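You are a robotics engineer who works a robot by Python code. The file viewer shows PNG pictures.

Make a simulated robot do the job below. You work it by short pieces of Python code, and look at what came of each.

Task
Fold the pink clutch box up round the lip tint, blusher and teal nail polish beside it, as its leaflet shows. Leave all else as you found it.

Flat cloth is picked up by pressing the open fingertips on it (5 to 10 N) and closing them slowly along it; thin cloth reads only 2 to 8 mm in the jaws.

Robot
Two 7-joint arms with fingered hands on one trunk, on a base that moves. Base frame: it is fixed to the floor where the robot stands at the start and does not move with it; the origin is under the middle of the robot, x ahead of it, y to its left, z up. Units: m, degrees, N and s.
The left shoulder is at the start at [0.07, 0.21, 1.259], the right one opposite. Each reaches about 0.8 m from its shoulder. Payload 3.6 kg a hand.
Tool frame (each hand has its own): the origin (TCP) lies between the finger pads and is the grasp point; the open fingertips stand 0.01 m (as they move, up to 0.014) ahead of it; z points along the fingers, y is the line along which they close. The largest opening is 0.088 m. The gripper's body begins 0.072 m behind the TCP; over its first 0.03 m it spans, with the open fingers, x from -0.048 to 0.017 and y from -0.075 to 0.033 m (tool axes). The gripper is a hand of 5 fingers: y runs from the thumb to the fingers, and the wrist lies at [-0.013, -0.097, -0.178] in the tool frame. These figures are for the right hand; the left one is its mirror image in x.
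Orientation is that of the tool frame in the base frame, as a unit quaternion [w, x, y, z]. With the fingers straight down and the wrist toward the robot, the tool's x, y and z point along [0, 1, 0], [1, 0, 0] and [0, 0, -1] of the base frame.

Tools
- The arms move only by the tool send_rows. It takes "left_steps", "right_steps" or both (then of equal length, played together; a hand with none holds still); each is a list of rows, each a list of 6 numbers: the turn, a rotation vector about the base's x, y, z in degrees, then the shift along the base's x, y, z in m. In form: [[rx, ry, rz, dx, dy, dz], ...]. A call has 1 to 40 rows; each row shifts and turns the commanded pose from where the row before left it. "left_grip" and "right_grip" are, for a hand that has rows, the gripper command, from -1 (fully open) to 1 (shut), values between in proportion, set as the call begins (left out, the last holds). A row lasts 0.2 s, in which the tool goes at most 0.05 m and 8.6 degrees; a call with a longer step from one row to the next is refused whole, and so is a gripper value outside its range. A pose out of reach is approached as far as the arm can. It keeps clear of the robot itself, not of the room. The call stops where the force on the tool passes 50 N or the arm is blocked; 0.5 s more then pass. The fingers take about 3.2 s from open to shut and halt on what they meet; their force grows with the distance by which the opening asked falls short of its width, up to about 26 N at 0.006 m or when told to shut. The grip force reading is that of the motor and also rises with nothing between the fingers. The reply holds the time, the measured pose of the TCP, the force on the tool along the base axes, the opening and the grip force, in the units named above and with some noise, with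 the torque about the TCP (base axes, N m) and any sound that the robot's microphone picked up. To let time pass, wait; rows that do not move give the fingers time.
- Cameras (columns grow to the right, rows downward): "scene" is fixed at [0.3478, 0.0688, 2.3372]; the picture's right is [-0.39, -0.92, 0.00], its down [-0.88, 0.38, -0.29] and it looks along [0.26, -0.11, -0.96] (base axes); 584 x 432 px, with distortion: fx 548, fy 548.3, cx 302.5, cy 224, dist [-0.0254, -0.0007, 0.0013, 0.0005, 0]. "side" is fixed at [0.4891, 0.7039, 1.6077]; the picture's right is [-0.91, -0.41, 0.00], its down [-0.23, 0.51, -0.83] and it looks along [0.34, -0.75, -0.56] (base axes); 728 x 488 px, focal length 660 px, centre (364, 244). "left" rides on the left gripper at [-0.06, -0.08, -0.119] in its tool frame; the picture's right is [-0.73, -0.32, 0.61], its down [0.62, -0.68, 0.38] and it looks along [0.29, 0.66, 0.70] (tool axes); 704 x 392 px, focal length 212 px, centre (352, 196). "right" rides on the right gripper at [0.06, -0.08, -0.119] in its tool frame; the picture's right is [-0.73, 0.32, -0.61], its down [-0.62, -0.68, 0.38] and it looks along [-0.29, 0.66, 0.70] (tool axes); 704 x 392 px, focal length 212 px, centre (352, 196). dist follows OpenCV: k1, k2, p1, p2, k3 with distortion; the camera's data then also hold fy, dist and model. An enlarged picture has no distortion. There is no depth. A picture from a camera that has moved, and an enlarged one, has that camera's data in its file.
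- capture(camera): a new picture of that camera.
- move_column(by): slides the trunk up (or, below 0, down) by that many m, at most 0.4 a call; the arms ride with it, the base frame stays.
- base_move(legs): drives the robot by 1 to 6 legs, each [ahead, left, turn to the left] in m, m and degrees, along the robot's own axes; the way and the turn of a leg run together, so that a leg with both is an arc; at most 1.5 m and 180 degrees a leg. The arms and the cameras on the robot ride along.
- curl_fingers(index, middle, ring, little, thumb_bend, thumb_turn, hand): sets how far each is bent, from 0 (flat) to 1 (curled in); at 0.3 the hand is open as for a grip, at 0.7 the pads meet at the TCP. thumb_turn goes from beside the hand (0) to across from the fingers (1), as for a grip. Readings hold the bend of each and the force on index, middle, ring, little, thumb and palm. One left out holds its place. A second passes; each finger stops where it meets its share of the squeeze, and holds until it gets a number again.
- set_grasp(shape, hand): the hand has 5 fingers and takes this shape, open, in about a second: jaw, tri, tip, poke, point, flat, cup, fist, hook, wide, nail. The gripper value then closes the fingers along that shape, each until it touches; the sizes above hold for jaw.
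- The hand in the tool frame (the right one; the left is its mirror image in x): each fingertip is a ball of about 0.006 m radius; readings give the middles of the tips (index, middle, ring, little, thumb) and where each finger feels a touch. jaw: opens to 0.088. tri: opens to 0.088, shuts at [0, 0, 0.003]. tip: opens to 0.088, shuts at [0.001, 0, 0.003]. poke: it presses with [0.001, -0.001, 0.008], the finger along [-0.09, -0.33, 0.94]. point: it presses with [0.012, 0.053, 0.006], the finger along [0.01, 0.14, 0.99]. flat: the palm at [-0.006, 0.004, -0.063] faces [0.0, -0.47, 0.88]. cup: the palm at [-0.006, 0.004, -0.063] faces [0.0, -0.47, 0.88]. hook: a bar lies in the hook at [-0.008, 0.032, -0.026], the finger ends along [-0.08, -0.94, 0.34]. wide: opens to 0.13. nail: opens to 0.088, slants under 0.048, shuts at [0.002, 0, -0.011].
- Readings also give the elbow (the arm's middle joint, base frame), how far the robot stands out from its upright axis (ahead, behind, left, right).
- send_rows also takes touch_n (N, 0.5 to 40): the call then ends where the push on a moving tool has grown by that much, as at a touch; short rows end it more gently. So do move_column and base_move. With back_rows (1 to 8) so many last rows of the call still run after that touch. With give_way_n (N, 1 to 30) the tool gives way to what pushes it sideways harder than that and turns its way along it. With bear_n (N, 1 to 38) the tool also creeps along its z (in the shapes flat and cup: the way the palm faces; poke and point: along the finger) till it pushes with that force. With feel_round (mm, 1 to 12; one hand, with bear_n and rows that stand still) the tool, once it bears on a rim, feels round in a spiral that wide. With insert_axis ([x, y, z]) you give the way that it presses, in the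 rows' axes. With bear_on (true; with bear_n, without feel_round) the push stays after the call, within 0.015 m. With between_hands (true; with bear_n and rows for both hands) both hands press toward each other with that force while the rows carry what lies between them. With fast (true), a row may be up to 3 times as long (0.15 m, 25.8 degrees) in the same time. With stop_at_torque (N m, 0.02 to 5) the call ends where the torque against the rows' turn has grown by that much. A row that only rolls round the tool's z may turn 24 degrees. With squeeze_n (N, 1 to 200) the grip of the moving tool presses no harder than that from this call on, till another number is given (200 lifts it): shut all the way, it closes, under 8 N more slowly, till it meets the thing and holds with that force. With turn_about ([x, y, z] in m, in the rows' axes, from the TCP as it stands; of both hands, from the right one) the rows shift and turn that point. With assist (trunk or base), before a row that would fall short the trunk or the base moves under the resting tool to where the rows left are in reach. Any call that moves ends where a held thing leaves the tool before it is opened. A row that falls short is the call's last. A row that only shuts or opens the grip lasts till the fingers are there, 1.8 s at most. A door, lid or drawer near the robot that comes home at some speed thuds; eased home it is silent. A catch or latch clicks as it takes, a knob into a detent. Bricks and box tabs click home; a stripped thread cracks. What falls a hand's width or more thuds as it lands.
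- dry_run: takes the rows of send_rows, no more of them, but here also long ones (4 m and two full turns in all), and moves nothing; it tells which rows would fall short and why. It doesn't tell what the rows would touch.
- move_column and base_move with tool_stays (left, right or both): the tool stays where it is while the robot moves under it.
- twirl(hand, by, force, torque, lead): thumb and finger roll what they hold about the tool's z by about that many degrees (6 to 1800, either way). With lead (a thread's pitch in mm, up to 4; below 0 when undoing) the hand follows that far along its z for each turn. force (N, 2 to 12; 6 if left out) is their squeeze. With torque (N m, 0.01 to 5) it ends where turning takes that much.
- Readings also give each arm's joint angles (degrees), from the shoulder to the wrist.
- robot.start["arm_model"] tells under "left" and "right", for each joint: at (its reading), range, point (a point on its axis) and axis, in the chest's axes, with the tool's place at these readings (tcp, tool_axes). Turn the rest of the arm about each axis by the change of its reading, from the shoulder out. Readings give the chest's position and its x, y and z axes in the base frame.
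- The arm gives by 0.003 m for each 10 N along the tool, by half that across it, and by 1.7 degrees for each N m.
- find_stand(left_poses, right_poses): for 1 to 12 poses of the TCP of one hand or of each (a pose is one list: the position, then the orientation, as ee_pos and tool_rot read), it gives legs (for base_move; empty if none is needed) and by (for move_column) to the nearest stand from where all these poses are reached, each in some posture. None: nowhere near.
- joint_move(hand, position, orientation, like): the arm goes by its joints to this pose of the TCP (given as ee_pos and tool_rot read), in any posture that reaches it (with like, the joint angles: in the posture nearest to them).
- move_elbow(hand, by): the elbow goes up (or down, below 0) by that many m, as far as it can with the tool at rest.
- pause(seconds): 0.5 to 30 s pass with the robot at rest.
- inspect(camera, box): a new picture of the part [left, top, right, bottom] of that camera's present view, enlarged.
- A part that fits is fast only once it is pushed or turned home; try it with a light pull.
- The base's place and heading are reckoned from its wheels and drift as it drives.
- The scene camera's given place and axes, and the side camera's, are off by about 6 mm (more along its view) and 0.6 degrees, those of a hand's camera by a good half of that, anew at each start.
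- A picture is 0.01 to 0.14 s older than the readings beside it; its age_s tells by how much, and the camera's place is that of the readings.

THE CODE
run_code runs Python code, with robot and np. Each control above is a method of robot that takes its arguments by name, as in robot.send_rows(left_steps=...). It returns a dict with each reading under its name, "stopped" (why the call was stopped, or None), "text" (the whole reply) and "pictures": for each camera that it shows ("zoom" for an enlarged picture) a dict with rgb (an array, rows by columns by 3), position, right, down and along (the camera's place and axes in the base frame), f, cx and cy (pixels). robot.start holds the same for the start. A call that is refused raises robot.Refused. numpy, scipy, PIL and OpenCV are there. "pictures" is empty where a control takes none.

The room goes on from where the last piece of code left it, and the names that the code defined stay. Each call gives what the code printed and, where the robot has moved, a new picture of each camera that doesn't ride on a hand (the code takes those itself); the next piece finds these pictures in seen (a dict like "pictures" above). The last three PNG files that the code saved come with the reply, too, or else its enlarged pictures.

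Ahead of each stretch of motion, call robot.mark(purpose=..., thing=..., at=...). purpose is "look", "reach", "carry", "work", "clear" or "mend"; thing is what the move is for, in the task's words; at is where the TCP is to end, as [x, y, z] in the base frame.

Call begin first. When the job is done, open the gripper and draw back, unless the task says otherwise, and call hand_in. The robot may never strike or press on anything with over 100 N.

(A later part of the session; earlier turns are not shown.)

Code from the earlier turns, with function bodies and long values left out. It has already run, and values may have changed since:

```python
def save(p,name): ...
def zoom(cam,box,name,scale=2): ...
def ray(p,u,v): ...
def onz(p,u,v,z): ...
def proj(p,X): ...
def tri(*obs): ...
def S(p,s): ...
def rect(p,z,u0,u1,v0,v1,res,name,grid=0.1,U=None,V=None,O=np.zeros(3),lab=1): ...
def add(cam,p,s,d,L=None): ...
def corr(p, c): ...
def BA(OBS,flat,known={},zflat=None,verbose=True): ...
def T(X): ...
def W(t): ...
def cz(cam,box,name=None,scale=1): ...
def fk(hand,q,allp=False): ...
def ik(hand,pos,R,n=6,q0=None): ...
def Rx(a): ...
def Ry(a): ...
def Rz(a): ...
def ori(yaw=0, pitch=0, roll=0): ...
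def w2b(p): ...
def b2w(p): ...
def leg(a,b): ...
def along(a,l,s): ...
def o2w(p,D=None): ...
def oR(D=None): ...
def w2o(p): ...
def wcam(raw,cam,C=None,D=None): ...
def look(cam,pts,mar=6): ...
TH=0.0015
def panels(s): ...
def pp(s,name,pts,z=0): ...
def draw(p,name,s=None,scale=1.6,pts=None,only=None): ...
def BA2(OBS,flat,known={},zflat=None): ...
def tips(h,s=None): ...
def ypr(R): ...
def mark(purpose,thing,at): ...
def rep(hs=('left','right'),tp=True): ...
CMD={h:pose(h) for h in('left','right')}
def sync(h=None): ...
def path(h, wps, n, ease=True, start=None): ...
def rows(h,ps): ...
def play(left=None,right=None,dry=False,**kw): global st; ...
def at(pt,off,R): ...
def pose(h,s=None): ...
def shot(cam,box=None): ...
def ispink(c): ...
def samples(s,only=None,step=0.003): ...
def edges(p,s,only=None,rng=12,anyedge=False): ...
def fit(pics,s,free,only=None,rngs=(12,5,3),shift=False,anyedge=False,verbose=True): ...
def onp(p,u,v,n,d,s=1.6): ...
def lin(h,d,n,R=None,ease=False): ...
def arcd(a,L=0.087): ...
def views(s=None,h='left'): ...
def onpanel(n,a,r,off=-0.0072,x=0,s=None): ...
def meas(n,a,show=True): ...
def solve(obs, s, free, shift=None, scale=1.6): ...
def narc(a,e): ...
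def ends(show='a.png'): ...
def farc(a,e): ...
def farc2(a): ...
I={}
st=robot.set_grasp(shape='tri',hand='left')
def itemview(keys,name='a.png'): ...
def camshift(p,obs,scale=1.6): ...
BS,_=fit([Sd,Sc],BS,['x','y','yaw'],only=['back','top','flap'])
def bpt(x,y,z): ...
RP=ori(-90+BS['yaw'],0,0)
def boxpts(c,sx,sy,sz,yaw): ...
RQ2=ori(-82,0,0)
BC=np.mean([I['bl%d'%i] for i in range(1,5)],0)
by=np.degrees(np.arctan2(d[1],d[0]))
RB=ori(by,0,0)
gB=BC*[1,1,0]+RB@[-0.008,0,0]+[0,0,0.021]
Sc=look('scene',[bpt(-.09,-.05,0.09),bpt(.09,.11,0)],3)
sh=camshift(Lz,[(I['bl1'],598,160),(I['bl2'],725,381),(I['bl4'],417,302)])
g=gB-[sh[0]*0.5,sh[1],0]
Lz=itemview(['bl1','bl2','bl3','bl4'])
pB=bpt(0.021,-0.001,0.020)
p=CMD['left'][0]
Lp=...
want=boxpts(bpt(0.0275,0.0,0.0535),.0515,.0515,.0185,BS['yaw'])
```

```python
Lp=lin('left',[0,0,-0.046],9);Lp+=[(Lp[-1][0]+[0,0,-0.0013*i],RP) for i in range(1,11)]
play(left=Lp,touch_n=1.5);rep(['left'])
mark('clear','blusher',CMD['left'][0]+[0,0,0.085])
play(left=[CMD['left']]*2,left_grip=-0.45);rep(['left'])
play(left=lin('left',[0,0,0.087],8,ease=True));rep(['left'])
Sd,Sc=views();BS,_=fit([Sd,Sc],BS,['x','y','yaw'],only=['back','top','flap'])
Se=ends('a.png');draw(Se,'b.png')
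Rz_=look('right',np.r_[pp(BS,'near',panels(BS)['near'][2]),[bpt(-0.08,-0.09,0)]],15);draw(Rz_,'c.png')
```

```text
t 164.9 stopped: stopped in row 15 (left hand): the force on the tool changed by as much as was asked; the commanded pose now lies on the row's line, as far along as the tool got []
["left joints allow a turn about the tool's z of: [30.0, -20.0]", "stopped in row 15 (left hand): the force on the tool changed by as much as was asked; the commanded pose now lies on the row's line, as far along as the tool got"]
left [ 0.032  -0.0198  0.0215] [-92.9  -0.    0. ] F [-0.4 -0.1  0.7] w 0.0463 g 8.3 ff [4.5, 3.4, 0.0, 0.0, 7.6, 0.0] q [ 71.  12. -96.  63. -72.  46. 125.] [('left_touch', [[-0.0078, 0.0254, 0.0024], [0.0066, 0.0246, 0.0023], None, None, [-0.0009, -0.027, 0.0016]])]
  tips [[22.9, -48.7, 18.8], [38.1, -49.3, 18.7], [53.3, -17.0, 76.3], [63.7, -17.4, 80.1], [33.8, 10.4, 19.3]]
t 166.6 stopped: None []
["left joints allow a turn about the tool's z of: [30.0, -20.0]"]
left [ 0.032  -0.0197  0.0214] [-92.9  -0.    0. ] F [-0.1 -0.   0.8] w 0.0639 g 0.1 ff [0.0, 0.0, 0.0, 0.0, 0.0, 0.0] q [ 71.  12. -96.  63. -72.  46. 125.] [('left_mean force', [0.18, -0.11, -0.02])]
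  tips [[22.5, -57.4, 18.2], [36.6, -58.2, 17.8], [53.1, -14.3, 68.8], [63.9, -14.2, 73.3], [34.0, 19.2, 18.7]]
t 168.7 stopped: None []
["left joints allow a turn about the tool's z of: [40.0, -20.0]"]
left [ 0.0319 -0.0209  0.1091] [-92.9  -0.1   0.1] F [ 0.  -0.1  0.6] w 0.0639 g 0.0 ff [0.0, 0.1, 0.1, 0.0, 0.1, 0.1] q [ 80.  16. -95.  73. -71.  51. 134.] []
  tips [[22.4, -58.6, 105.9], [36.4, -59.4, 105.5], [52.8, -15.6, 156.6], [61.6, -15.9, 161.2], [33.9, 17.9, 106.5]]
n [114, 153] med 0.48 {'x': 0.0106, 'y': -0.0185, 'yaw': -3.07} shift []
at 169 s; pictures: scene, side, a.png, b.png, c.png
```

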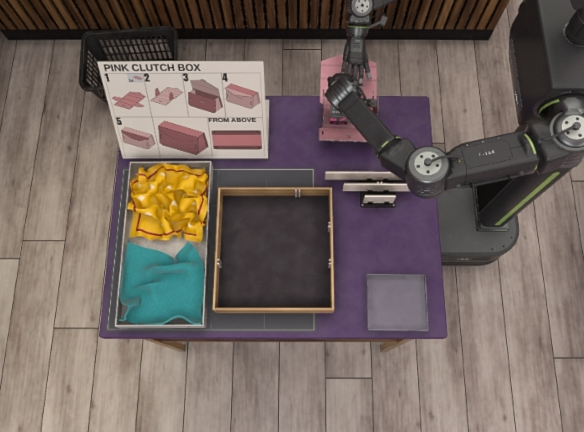

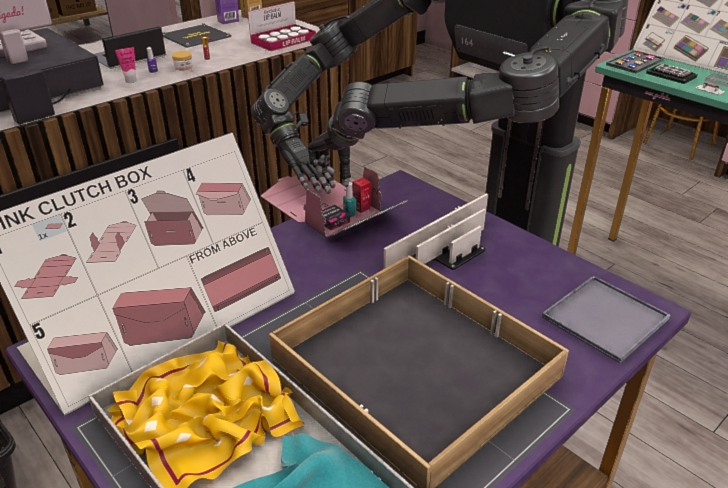

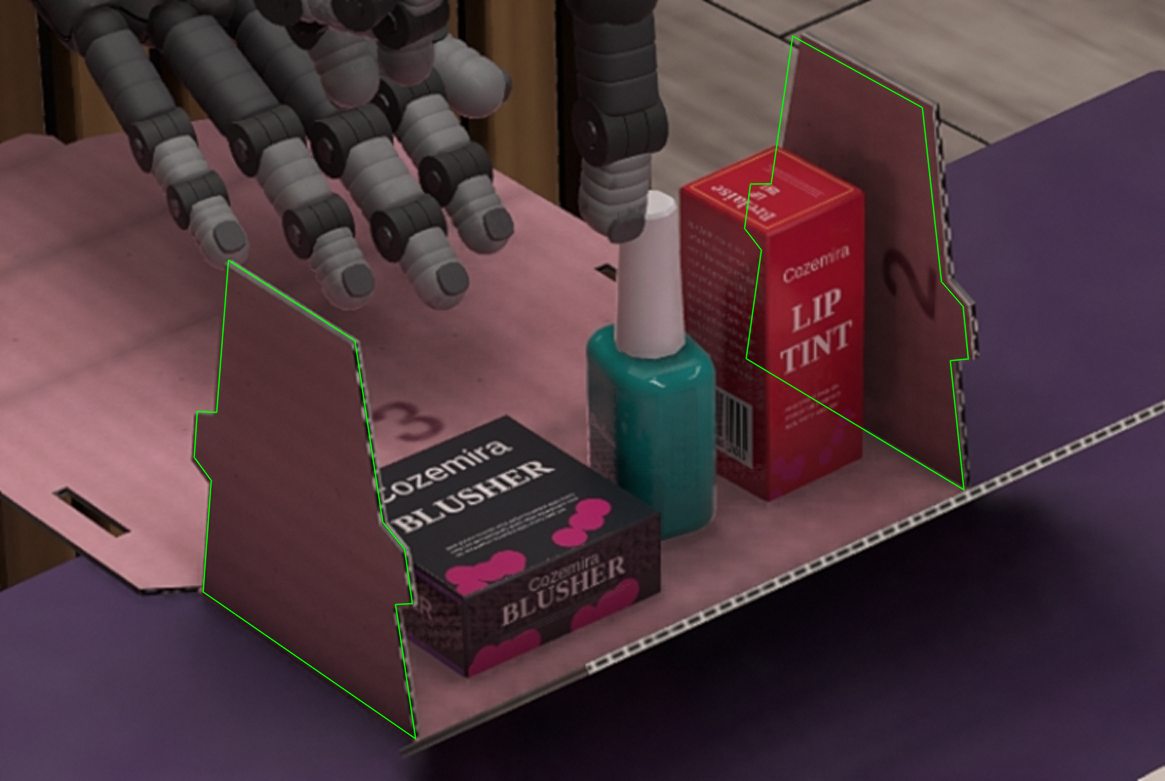

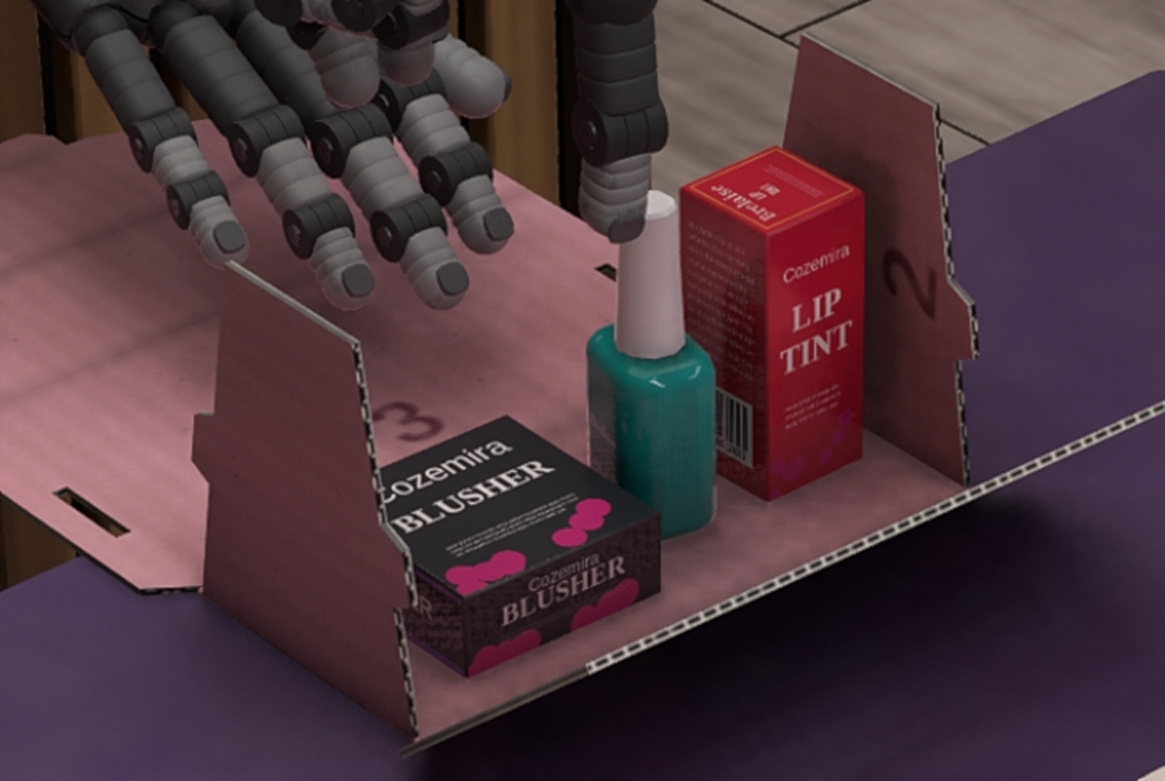

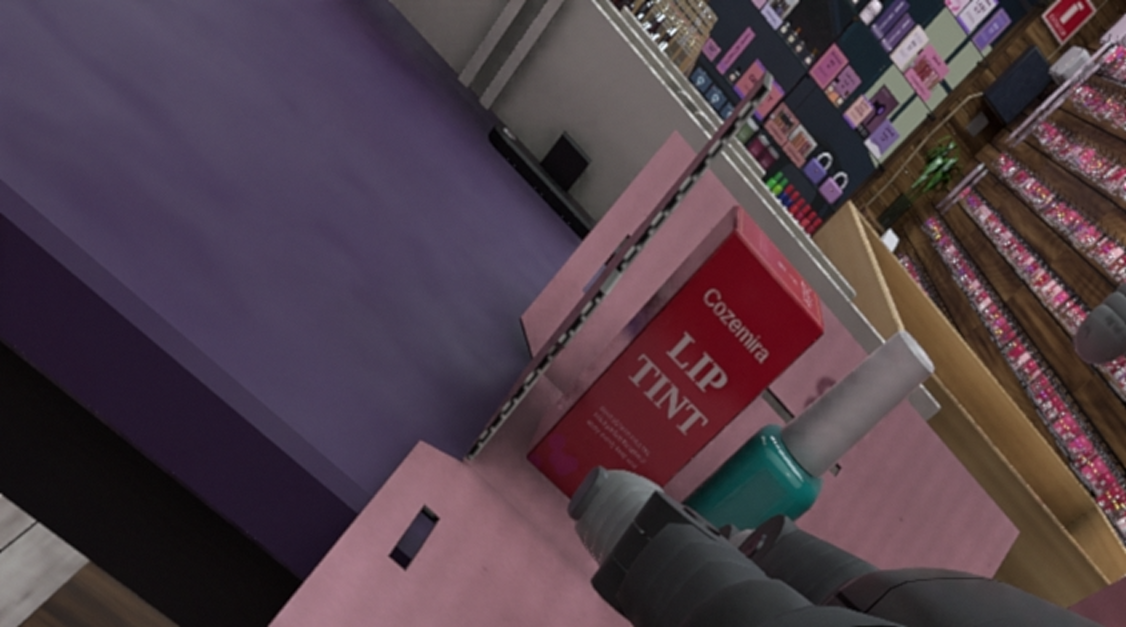

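```python
s=solve([(Rz_,'near',(-.021,.087),768,80),(Rz_,'near',(-.0365,0),469,460),(Rz_,'back',(.085,.008,TH/2),421,441),(Rz_,'back',(.077,.0275,TH/2),423,504),(Rz_,'back',(.073,.0275,TH/2),440,518),(Rz_,'back',(.077,.0513,TH/2),388,552),(Rz_,'back',(.073,.0513,TH/2),407,568),(Rz_,'front',(-.085,.0875,TH/2),674,129),(Rz_,'front',(-.085,.008,TH/2),523,318)],BS,['near'],shift='right')
s=solve([(Se,'near',(.021,.087),937,105),(Se,'near',(-.021,.087),804,33),(Se,'near',(.0365,0.002),967,483),(Se,'far',(-.021,.087),358,343),(Se,'far',(.021,.087),228,262),(Se,'far',(-.0365,0),415,739),(Se,'back',(-.085,.008,TH/2),141,589)],BS,['near','far','x','y'])
Sc=look('scene',[bpt(-.09,-.09,0.0),bpt(.09,.11,0)],3);draw(Sc,'c.png',dict(BS,far=90,near=90),scale=2)
```

```text
{'near': 87.6637} [-0.6 -3.1 -0.2] res 2.0
{'near': 87.9596, 'far': 89.8903, 'x': 0.0107, 'y': -0.0176} [] res 1.5
at 169 s; pictures: c.png
```

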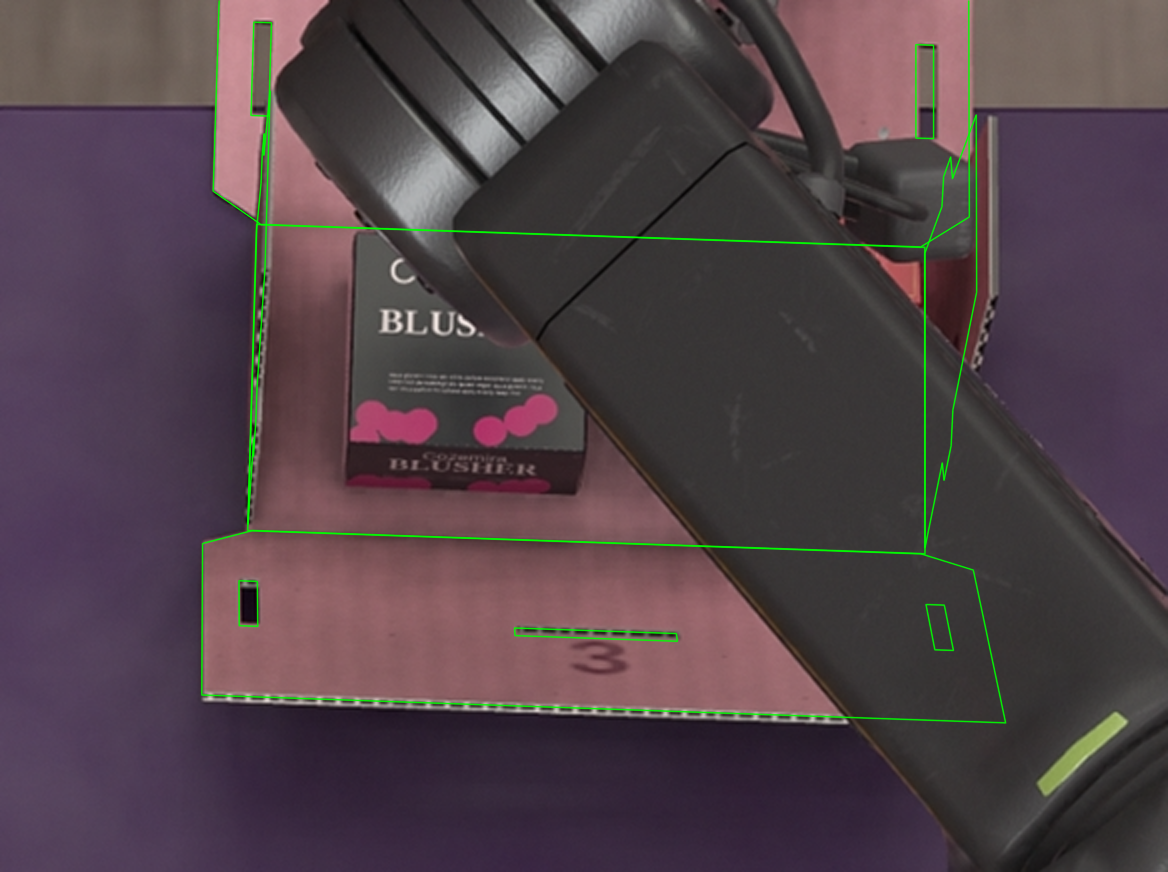

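```python
BS.update(near=87.8,far=89.9);sync()
ey=Rz(BS['yaw'])@np.array([0,1,0.]);ex=Rz(BS['yaw'])@np.array([1,0,0.])
LT=np.array(st['left_fingertips'][4]);RMID=np.array(st['right_fingertips'][1])
RH=ori(84,8,0)
Lp=path('left',[at(bpt(-0.06,0.012,0.112),LT,RP),at(bpt(-0.094,0.008,0.108),LT,RP),at(bpt(-0.094,0.008,0.086),LT,RP)],11)
Rp=path('right',[at(bpt(-0.022,-0.030,0.022),RMID,RH),at(bpt(-0.022,-0.027,0.011),RMID,RH)],11)
play(Lp,Rp,dry=True)
mark('work','pink clutch box',Lp[-1][0])
play(Lp,Rp);rep()
play(right=[CMD['right']]*6,bear_n=8,bear_on=True);rep()
Rz_=look('right',np.r_[pp(BS,'near',panels(BS)['near'][2]),[bpt(-0.08,-0.09,0),bpt(-0.1,0,0.1)]],15);draw(Rz_,'c.png',dict(BS,near=90),only=['near'],pts=tips('left')[4])
Se=ends('a.png')
```

```text
every row is in reach
left fingertips at the last pose, as now bent (base frame): [[1.03, -0.475, 0.946], [1.036, -0.462, 0.946], [1.002, -0.431, 0.996], [1.005, -0.422, 1.001], [0.963, -0.436, 0.946]]
right fingertips at the last pose, as now bent (base frame): [[1.025, -0.411, 0.875], [1.026, -0.39, 0.871], [1.041, -0.377, 0.875], [1.066, -0.368, 0.883], [1.045, -0.449, 0.888]]
t 172.1 stopped: None []
["left joints allow a turn about the tool's z of: [90.0, 0.0]", "right joints allow a turn about the tool's z of: [110.0, -130.0]"]
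left [-0.085  -0.0426  0.0887] [-92.9  -0.    0. ] F [-0.9 -0.1  0.1] w 0.0639 g 0.1 ff [0.0, 0.0, 0.0, 0.1, 0.1, 0.0] q [  83.   20. -106.  101.  -91.   37.  165.] []
  tips [[-94.5, -80.3, 85.5], [-80.4, -81.1, 85.1], [-64.0, -37.2, 136.1], [-55.2, -37.5, 140.7], [-83.0, -3.8, 86.0]]
right [-0.0304 -0.1276 -0.0189] [84.1  7.9  0. ] F [0.4 0.6 1.2] w 0.0808 g 0.1 ff [0.0, 0.0, 0.1, 0.0, 0.1, 0.0] q [ 32.  45. -51.  87.  96. -58. -70.] []
  tips [[-32.3, -50.6, 13.3], [-12.9, -43.1, 8.9], [4.9, -51.6, 13.1], [22.4, -72.9, 21.3], [-60.2, -83.4, 25.9]]
t 173.9 stopped: None []
["right joints allow a turn about the tool's z of: [110.0, -130.0]"]
left [-0.0853 -0.0424  0.0889] [-92.9  -0.1   0.1] F [-0.4 -1.   0.3] w 0.0639 g 0.1 ff [0.0, 0.0, 0.0, 0.1, 0.0, 0.0] q [  83.   20. -106.  100.  -91.   37.  165.] [('left_mean force', [-0.05, -0.18, -0.03])]
  tips [[-94.8, -80.1, 85.7], [-80.7, -80.9, 85.3], [-64.3, -37.0, 136.4], [-55.5, -37.4, 141.0], [-83.3, -3.6, 86.3]]
right [-0.0308 -0.1312 -0.0264] [84.1  8.6 -0.1] F [-0.4  1.2  4.3] w 0.0 g 0.0 ff [0.8, 3.3, 0.5, 0.1, 0.1, 0.1] q [ 31.  45. -51.  85.  97. -58. -73.] [('right_mean force', [-0.18, 0.22, 2.43]), ('right_touch', [[0.01, 0.0813, -0.0164], [-0.009, 0.091, -0.0149], [-0.0286, 0.082, -0.0165], None, None])]
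  tips [[-32.9, -53.8, 6.4], [-12.0, -46.2, 5.8], [4.7, -55.9, 7.2], [21.9, -77.0, 14.7], [-60.8, -87.5, 18.8]]
at 174 s; pictures: scene, side, c.png, a.png
```

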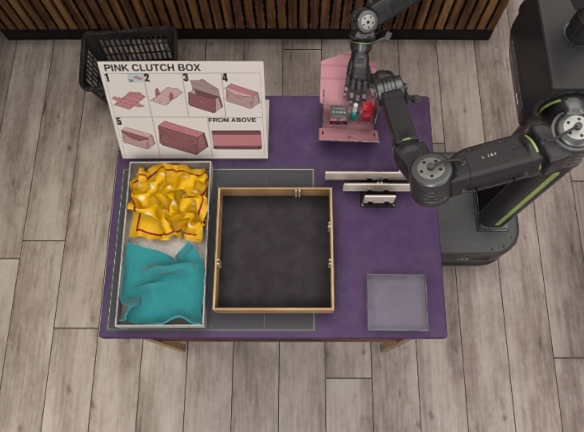

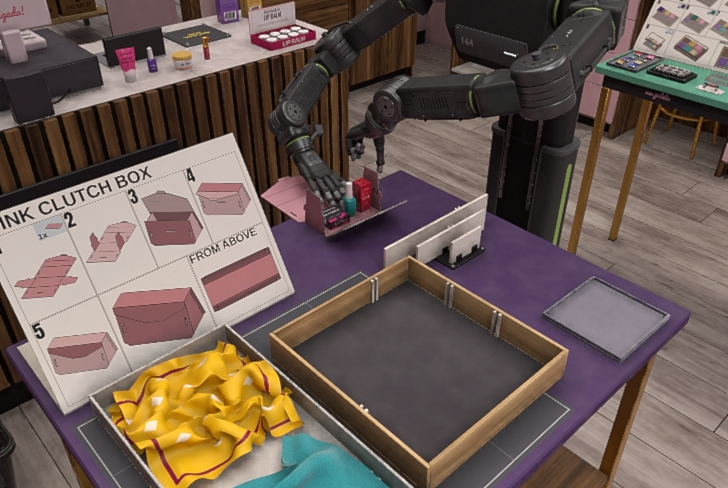

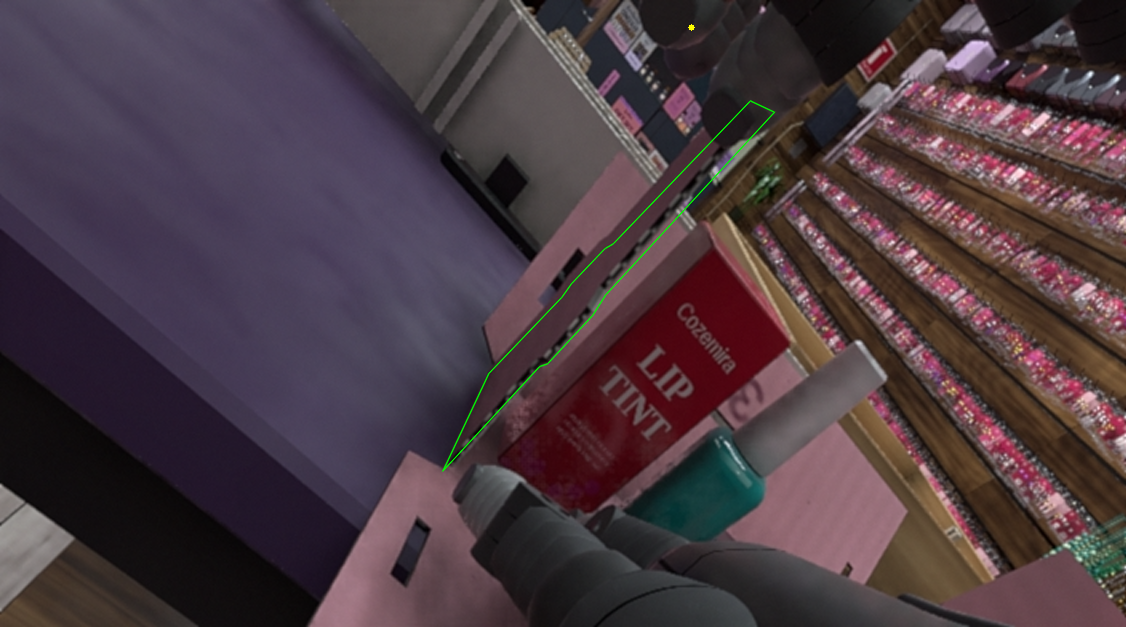

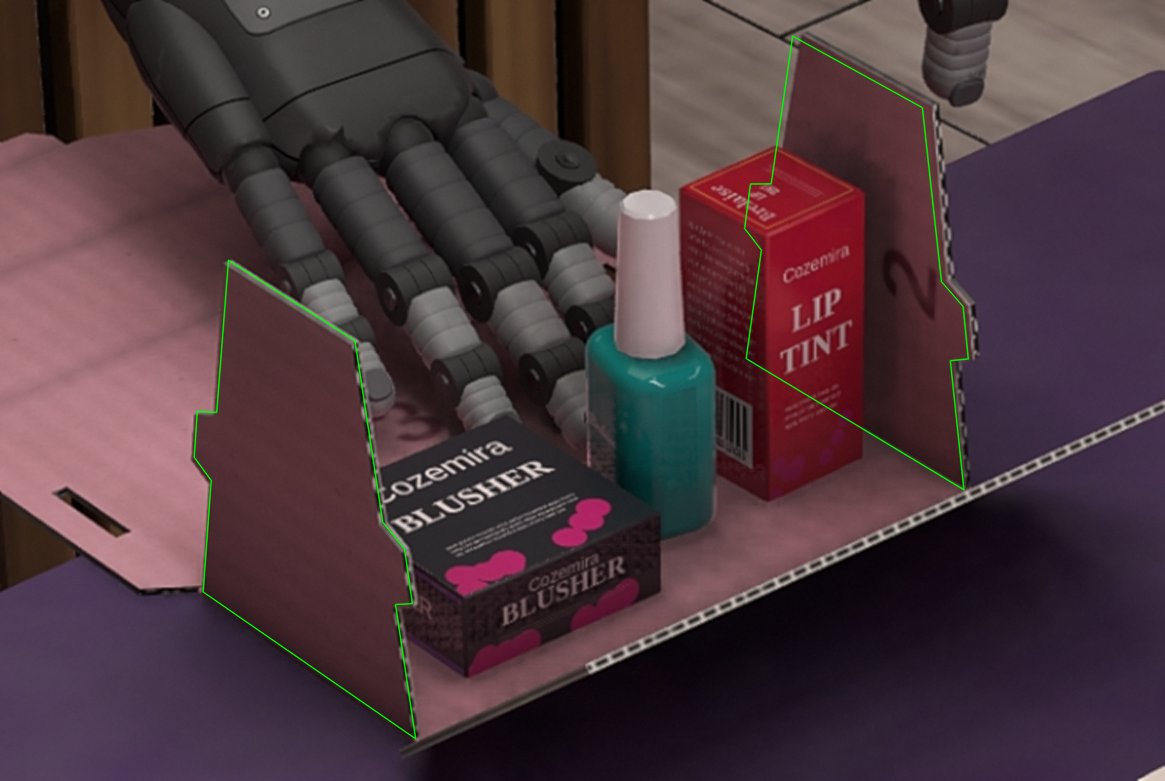

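```python
mark('work','pink clutch box',CMD['left'][0]+ex*0.0105)
play(left=lin('left',ex*0.0100,5,ease=True));rep()
Se=ends('a.png')
Lz=look('left',np.r_[pp(BS,'near',panels(BS)['near'][2]),[bpt(-0.08,-0.09,0),bpt(-0.08,0.1,0.05)]],15);draw(Lz,'b.png',dict(BS,near=90))
```

```text
t 175.6 stopped: None []
["left joints allow a turn about the tool's z of: [80.0, 0.0]"]
left [-0.0773 -0.0417  0.0885] [-92.9  -0.1   0.1] F [0.  0.  0.6] w 0.0639 g 0.2 ff [0.1, 0.0, 0.1, 0.1, 0.1, 0.0] q [  82.   20. -105.   98.  -89.   38.  162.] []
  tips [[-86.9, -79.4, 85.3], [-72.8, -80.2, 84.9], [-56.4, -36.4, 136.0], [-47.6, -36.7, 140.6], [-75.4, -2.9, 85.9]]
right [-0.0304 -0.1313 -0.0258] [84.2  9.1 -0.3] F [-0.4  0.4  8.7] w 0.0 g 0.0 ff [1.2, 5.7, 1.2, 0.0, 0.0, 0.0] q [ 31.  45. -50.  84.  98. -58. -73.] [('right_touch', [[0.0106, 0.081, -0.0149], [-0.0091, 0.0901, -0.0134], [-0.0269, 0.0807, -0.0149], None, None])]
  tips [[-33.1, -53.8, 6.8], [-13.0, -46.4, 4.8], [4.5, -57.1, 6.8], [22.0, -77.3, 15.9], [-60.6, -88.0, 19.6]]
at 176 s; pictures: scene, side, a.png, b.png
```

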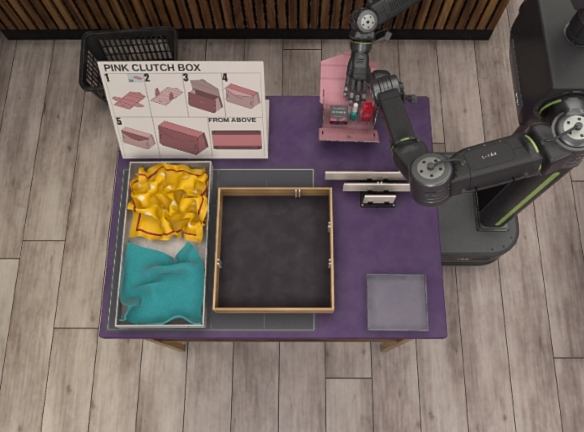

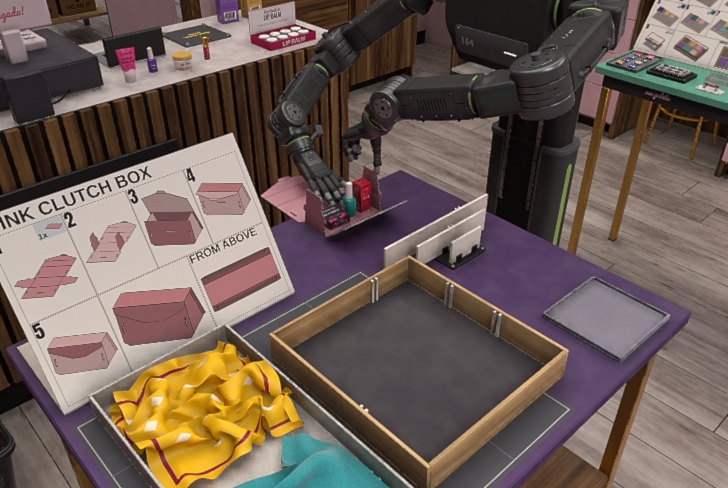

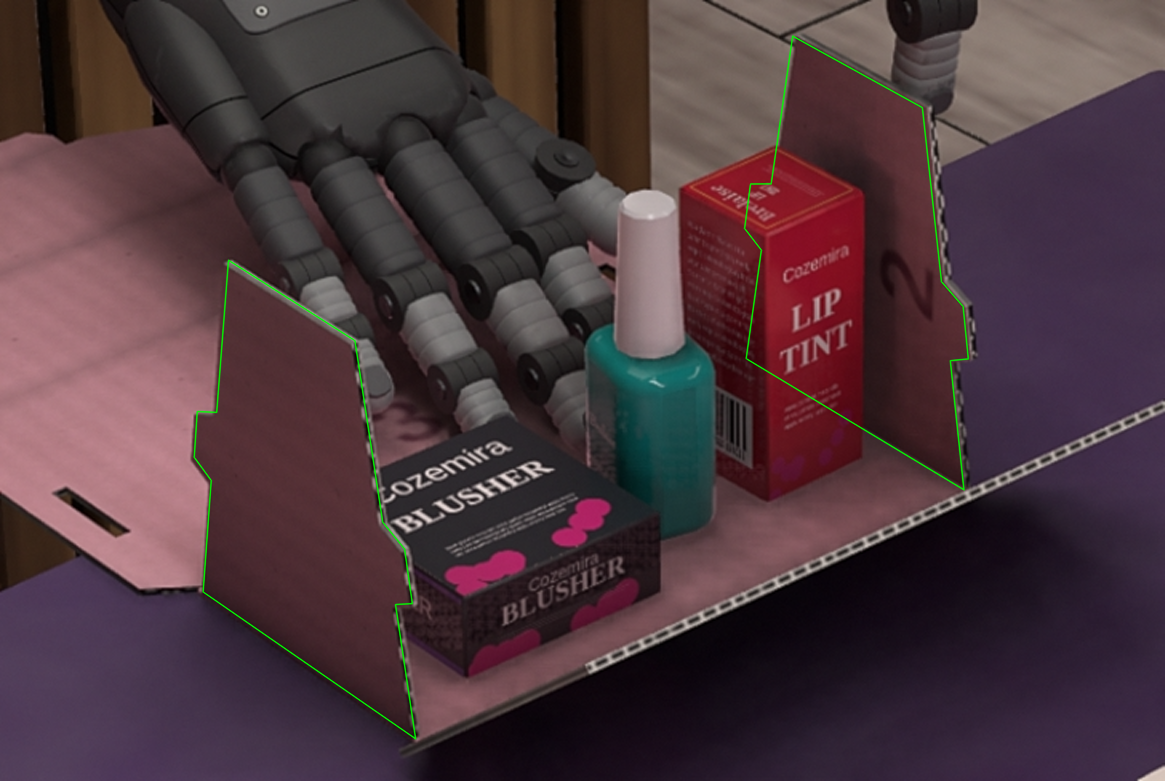

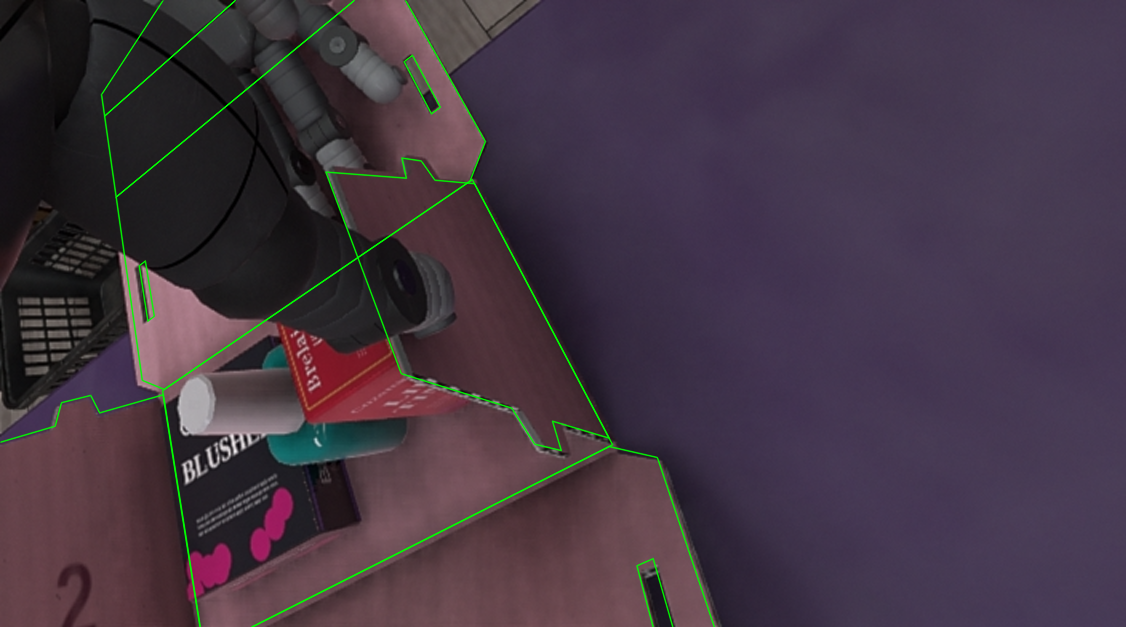

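```python
play(left=lin('left',ex*0.0017,2))
Se=ends('a.png')
LMID=np.array([0.0089,0.0888,-0.0162])
p=CMD['left'][0]
hov=at(bpt(-0.012,0.128,0.085),LMID,RP);print(hov[0])
Lp=lin('left',-ex*0.007+[0,0,0.003],2);Lp+=path('left',[(p-ex*0.009+[0,0.01,0.026],RP),(bpt(-0.07,0.10,0.115),RP),(hov[0]+[0,0,0.02],RP)],10,start=Lp[-1])
play(left=Lp,dry=True)
```

```text
[0.0011 0.1991 0.0688]
every row is in reach
left fingertips at the last pose, as now bent (base frame): [[0.836, -0.306, 0.946], [0.842, -0.292, 0.946], [0.808, -0.261, 0.996], [0.81, -0.252, 1.001], [0.769, -0.266, 0.946]]
at 178 s; pictures: scene, side, a.png
```

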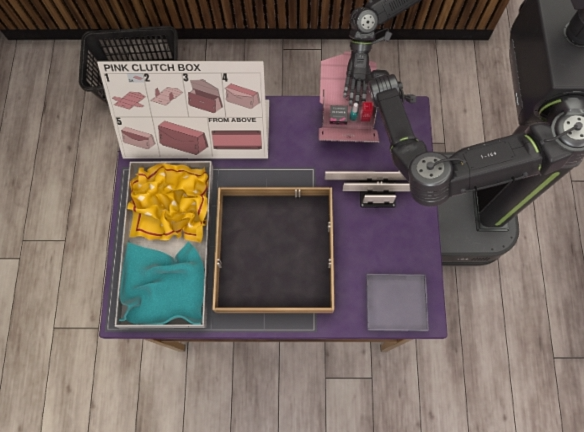

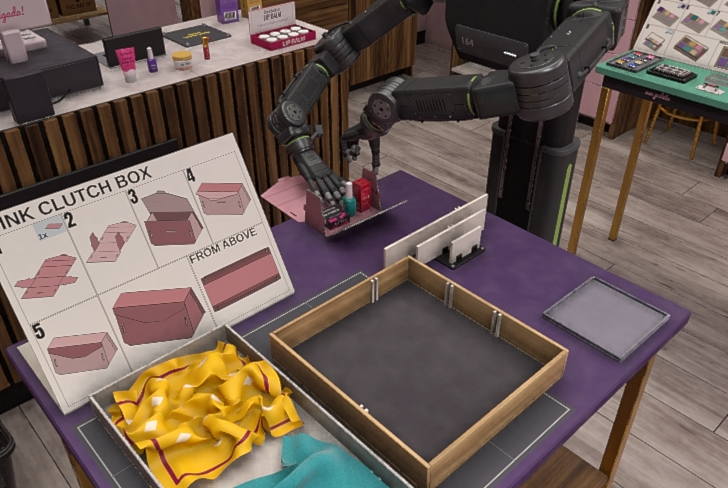

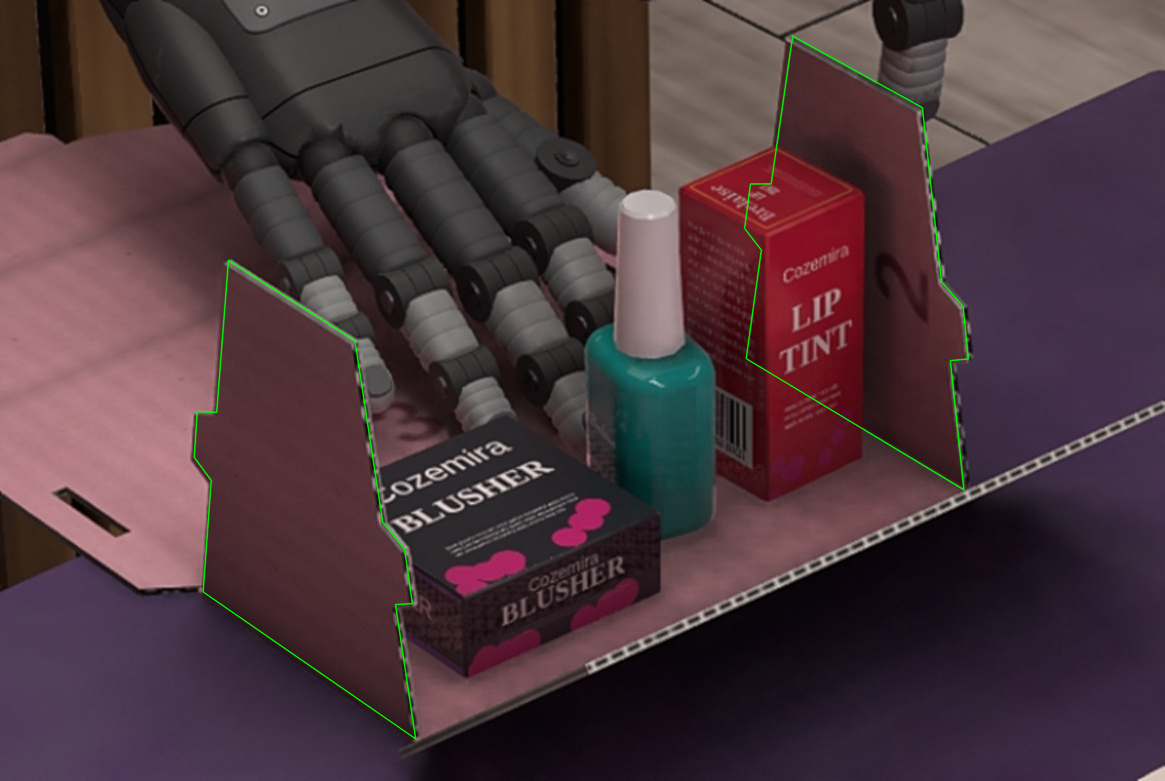

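```python
BS['near']=90.4
mark('reach','pink clutch box',hov[0])
play(left=Lp)
st=robot.set_grasp(shape='flat',hand='left');sync('left');LMID=np.array(st['left_fingertips'][1]);print(LMID)
xo=-0.012
Lp=path('left',[at(bpt(xo,0.126,0.058),LMID,RP),at(onpanel('front',36,0.079,x=xo),LMID,RP)],7)
play(left=Lp);rep()
Se=ends('a.png');draw(shot('left'),'b.png',BS,pts=tips('left'))
```

```text
[ 0.0085  0.0871 -0.0147]
t 183.5 stopped: None []
["left joints allow a turn about the tool's z of: [70.0, -30.0]"]
left [0.0012 0.176  0.0249] [-92.9  -0.3  -0.1] F [-0.7  0.6  0.1] w 0.0804 g 0.1 ff [0.0, 0.0, 0.0, 0.1, 0.0, 0.0] q [ 72.  43. -98.  84. -65.  49. 111.] []
  tips [[-12.7, 96.2, 46.0], [5.6, 86.0, 40.5], [24.6, 92.5, 44.3], [44.0, 111.7, 53.2], [-34.6, 130.5, 63.6]]
right [-0.0318 -0.1308 -0.0235] [84.1  9.1 -0.2] F [-0.4  0.9  8.6] w 0.0001 g 0.0 ff [0.0, 7.8, 0.0, 0.0, 0.1, 0.0] q [ 31.  45. -50.  85.  98. -57. -73.] [('right_touch', [None, [-0.0084, 0.0891, -0.0131], None, None, None])]
  tips [[-33.4, -52.7, 9.0], [-13.7, -47.1, 6.6], [3.2, -56.7, 9.1], [20.7, -76.9, 18.2], [-61.9, -87.5, 22.0]]
at 184 s; pictures: scene, side, a.png, b.png
```

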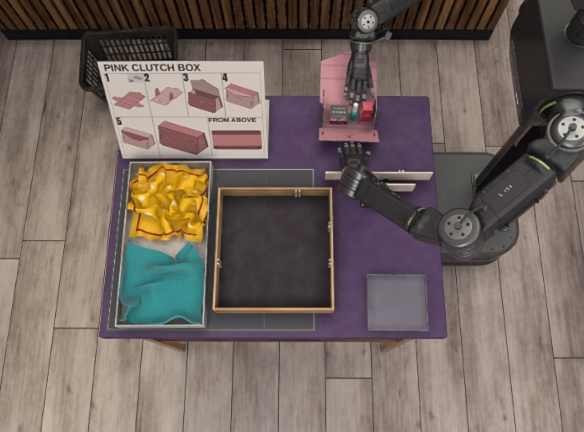

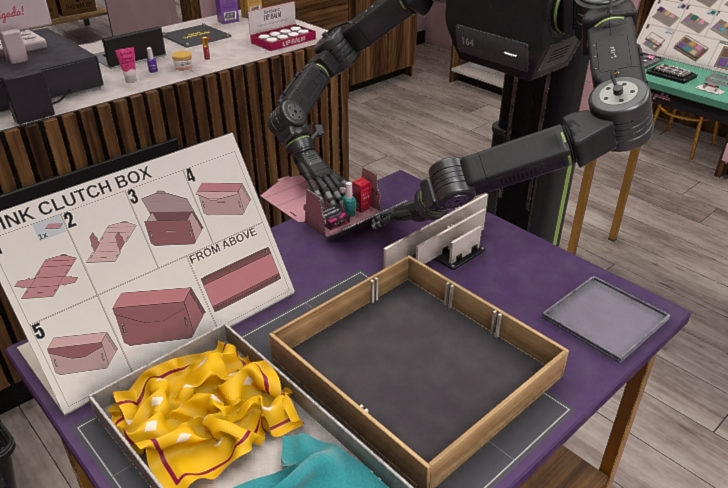

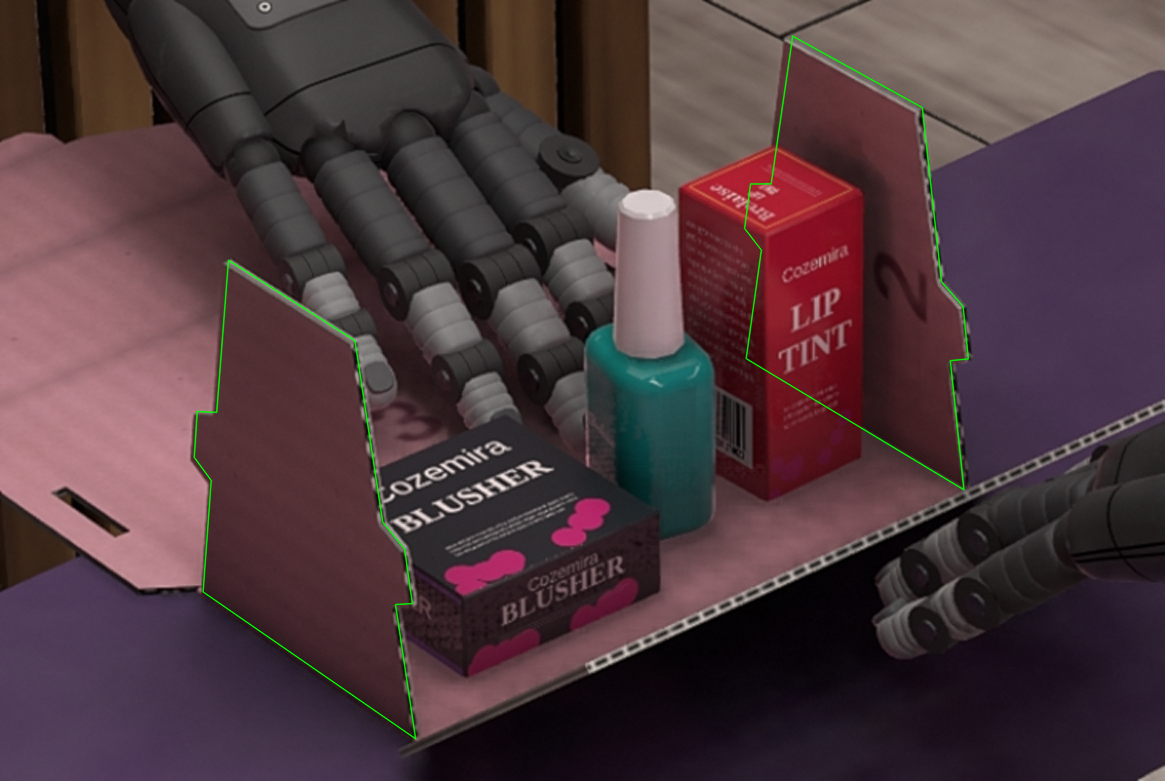

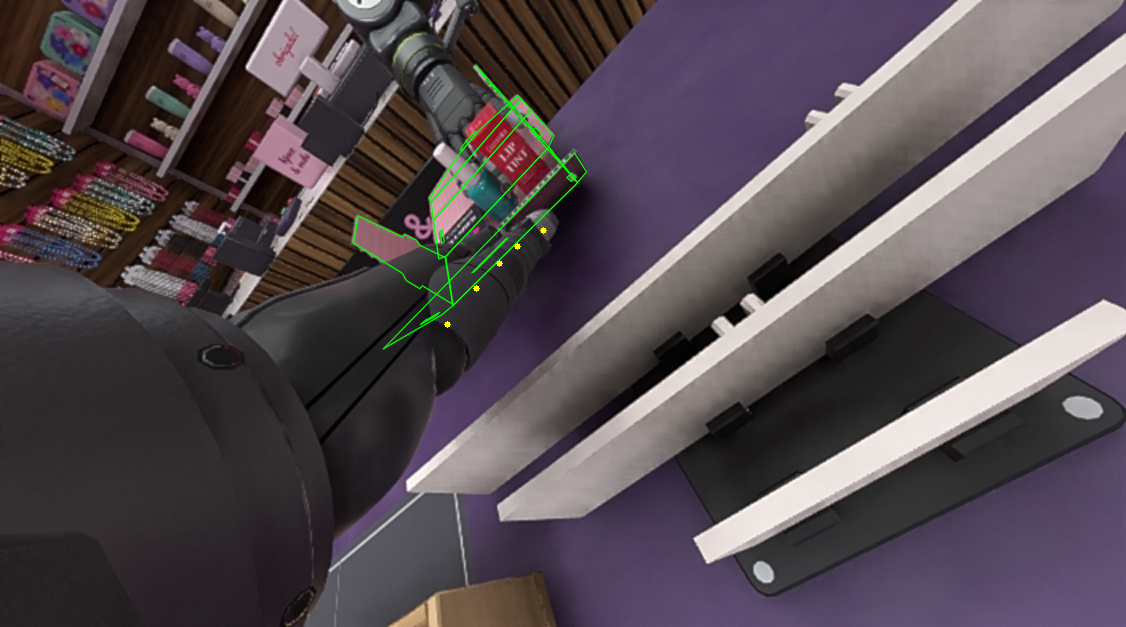

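```python
Lp=[at(onpanel('front',a,r,x=xo),LMID,RP) for a,r in zip(np.linspace(40,86,10),np.linspace(0.079,0.066,10))]
mark('work','pink clutch box',at(onpanel('front',100,0.066,x=xo),LMID,RP)[0])
play(left=Lp)
play(left=[at(onpanel('front',a,0.066,x=xo),LMID,RP) for a in np.linspace(87.5,102,11)],touch_n=3);rep();print(st['text'][-300:])
s=dict(BS,front=100)
def box_side(s,name='a.png',ov=None):
    X=np.vstack([pp(s,n,panels(s)[n][2]) for n in('far','near','front')]);Z_=look('side',X,4);draw(Z_,name,ov);return Z_
Se=box_side(s);draw(Se,'b.png',s)
draw(look('left',[pp(s,'front',[(-.075,.0)])[0],pp(s,'front',[(-.075,.088)])[0]],20),'c.png')
```

```text
t 188.7 stopped: stopped in row 9 (left hand): the force on the tool changed by as much as was asked; the commanded pose now lies on the row's line, as far along as the tool got [('heard', 'click, click')]
["left joints allow a turn about the tool's z of: [70.0, -20.0]", 'heard: click, click', "stopped in row 9 (left hand): the force on the tool changed by as much as was asked; the commanded pose now lies on the row's line, as far along as the tool got"]
left [-0.0035  0.1082  0.0521] [-92.8  -0.1  -0.1] F [0.  1.6 0.4] w 0.0804 g 0.1 ff [0.0, 1.9, 0.0, 0.0, 0.0, 0.0] q [  76.   37. -100.   88.  -70.   46.  124.] [('left_touch', [None, [0.0082, 0.0949, -0.0149], None, None, None])]
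  tips [[-17.3, 28.6, 73.6], [0.6, 18.9, 69.3], [20.1, 24.9, 71.8], [39.7, 42.9, 83.5], [-39.2, 62.9, 91.0]]
right [-0.0317 -0.1307 -0.0236] [84.1  9.1 -0.2] F [-0.9  0.5  7.6] w 0.0001 g 0.1 ff [0.1, 8.2, 0.1, 0.1, 0.0, 0.1] q [ 31.  45. -50.  85.  98. -57. -73.] [('right_touch', [None, [-0.0081, 0.0897, -0.012], None, None, None])]
  tips [[-33.3, -52.7, 8.9], [-13.9, -46.6, 6.4], [3.3, -56.7, 9.0], [20.8, -76.9, 18.1], [-61.8, -87.5, 21.9]]
ion: [0.7702, -0.8029, 1.2593]
chest axes: [[0.3777, 0.9259, -0.002], [-0.9259, 0.3777, -0.0003], [0.0004, 0.002, 1.0]]
heard: click, click
stopped in row 9 (left hand): the force on the tool changed by as much as was asked; the commanded pose now lies on the row's line, as far along as the tool got
at 189 s; pictures: scene, side, a.png, b.png, c.png
```

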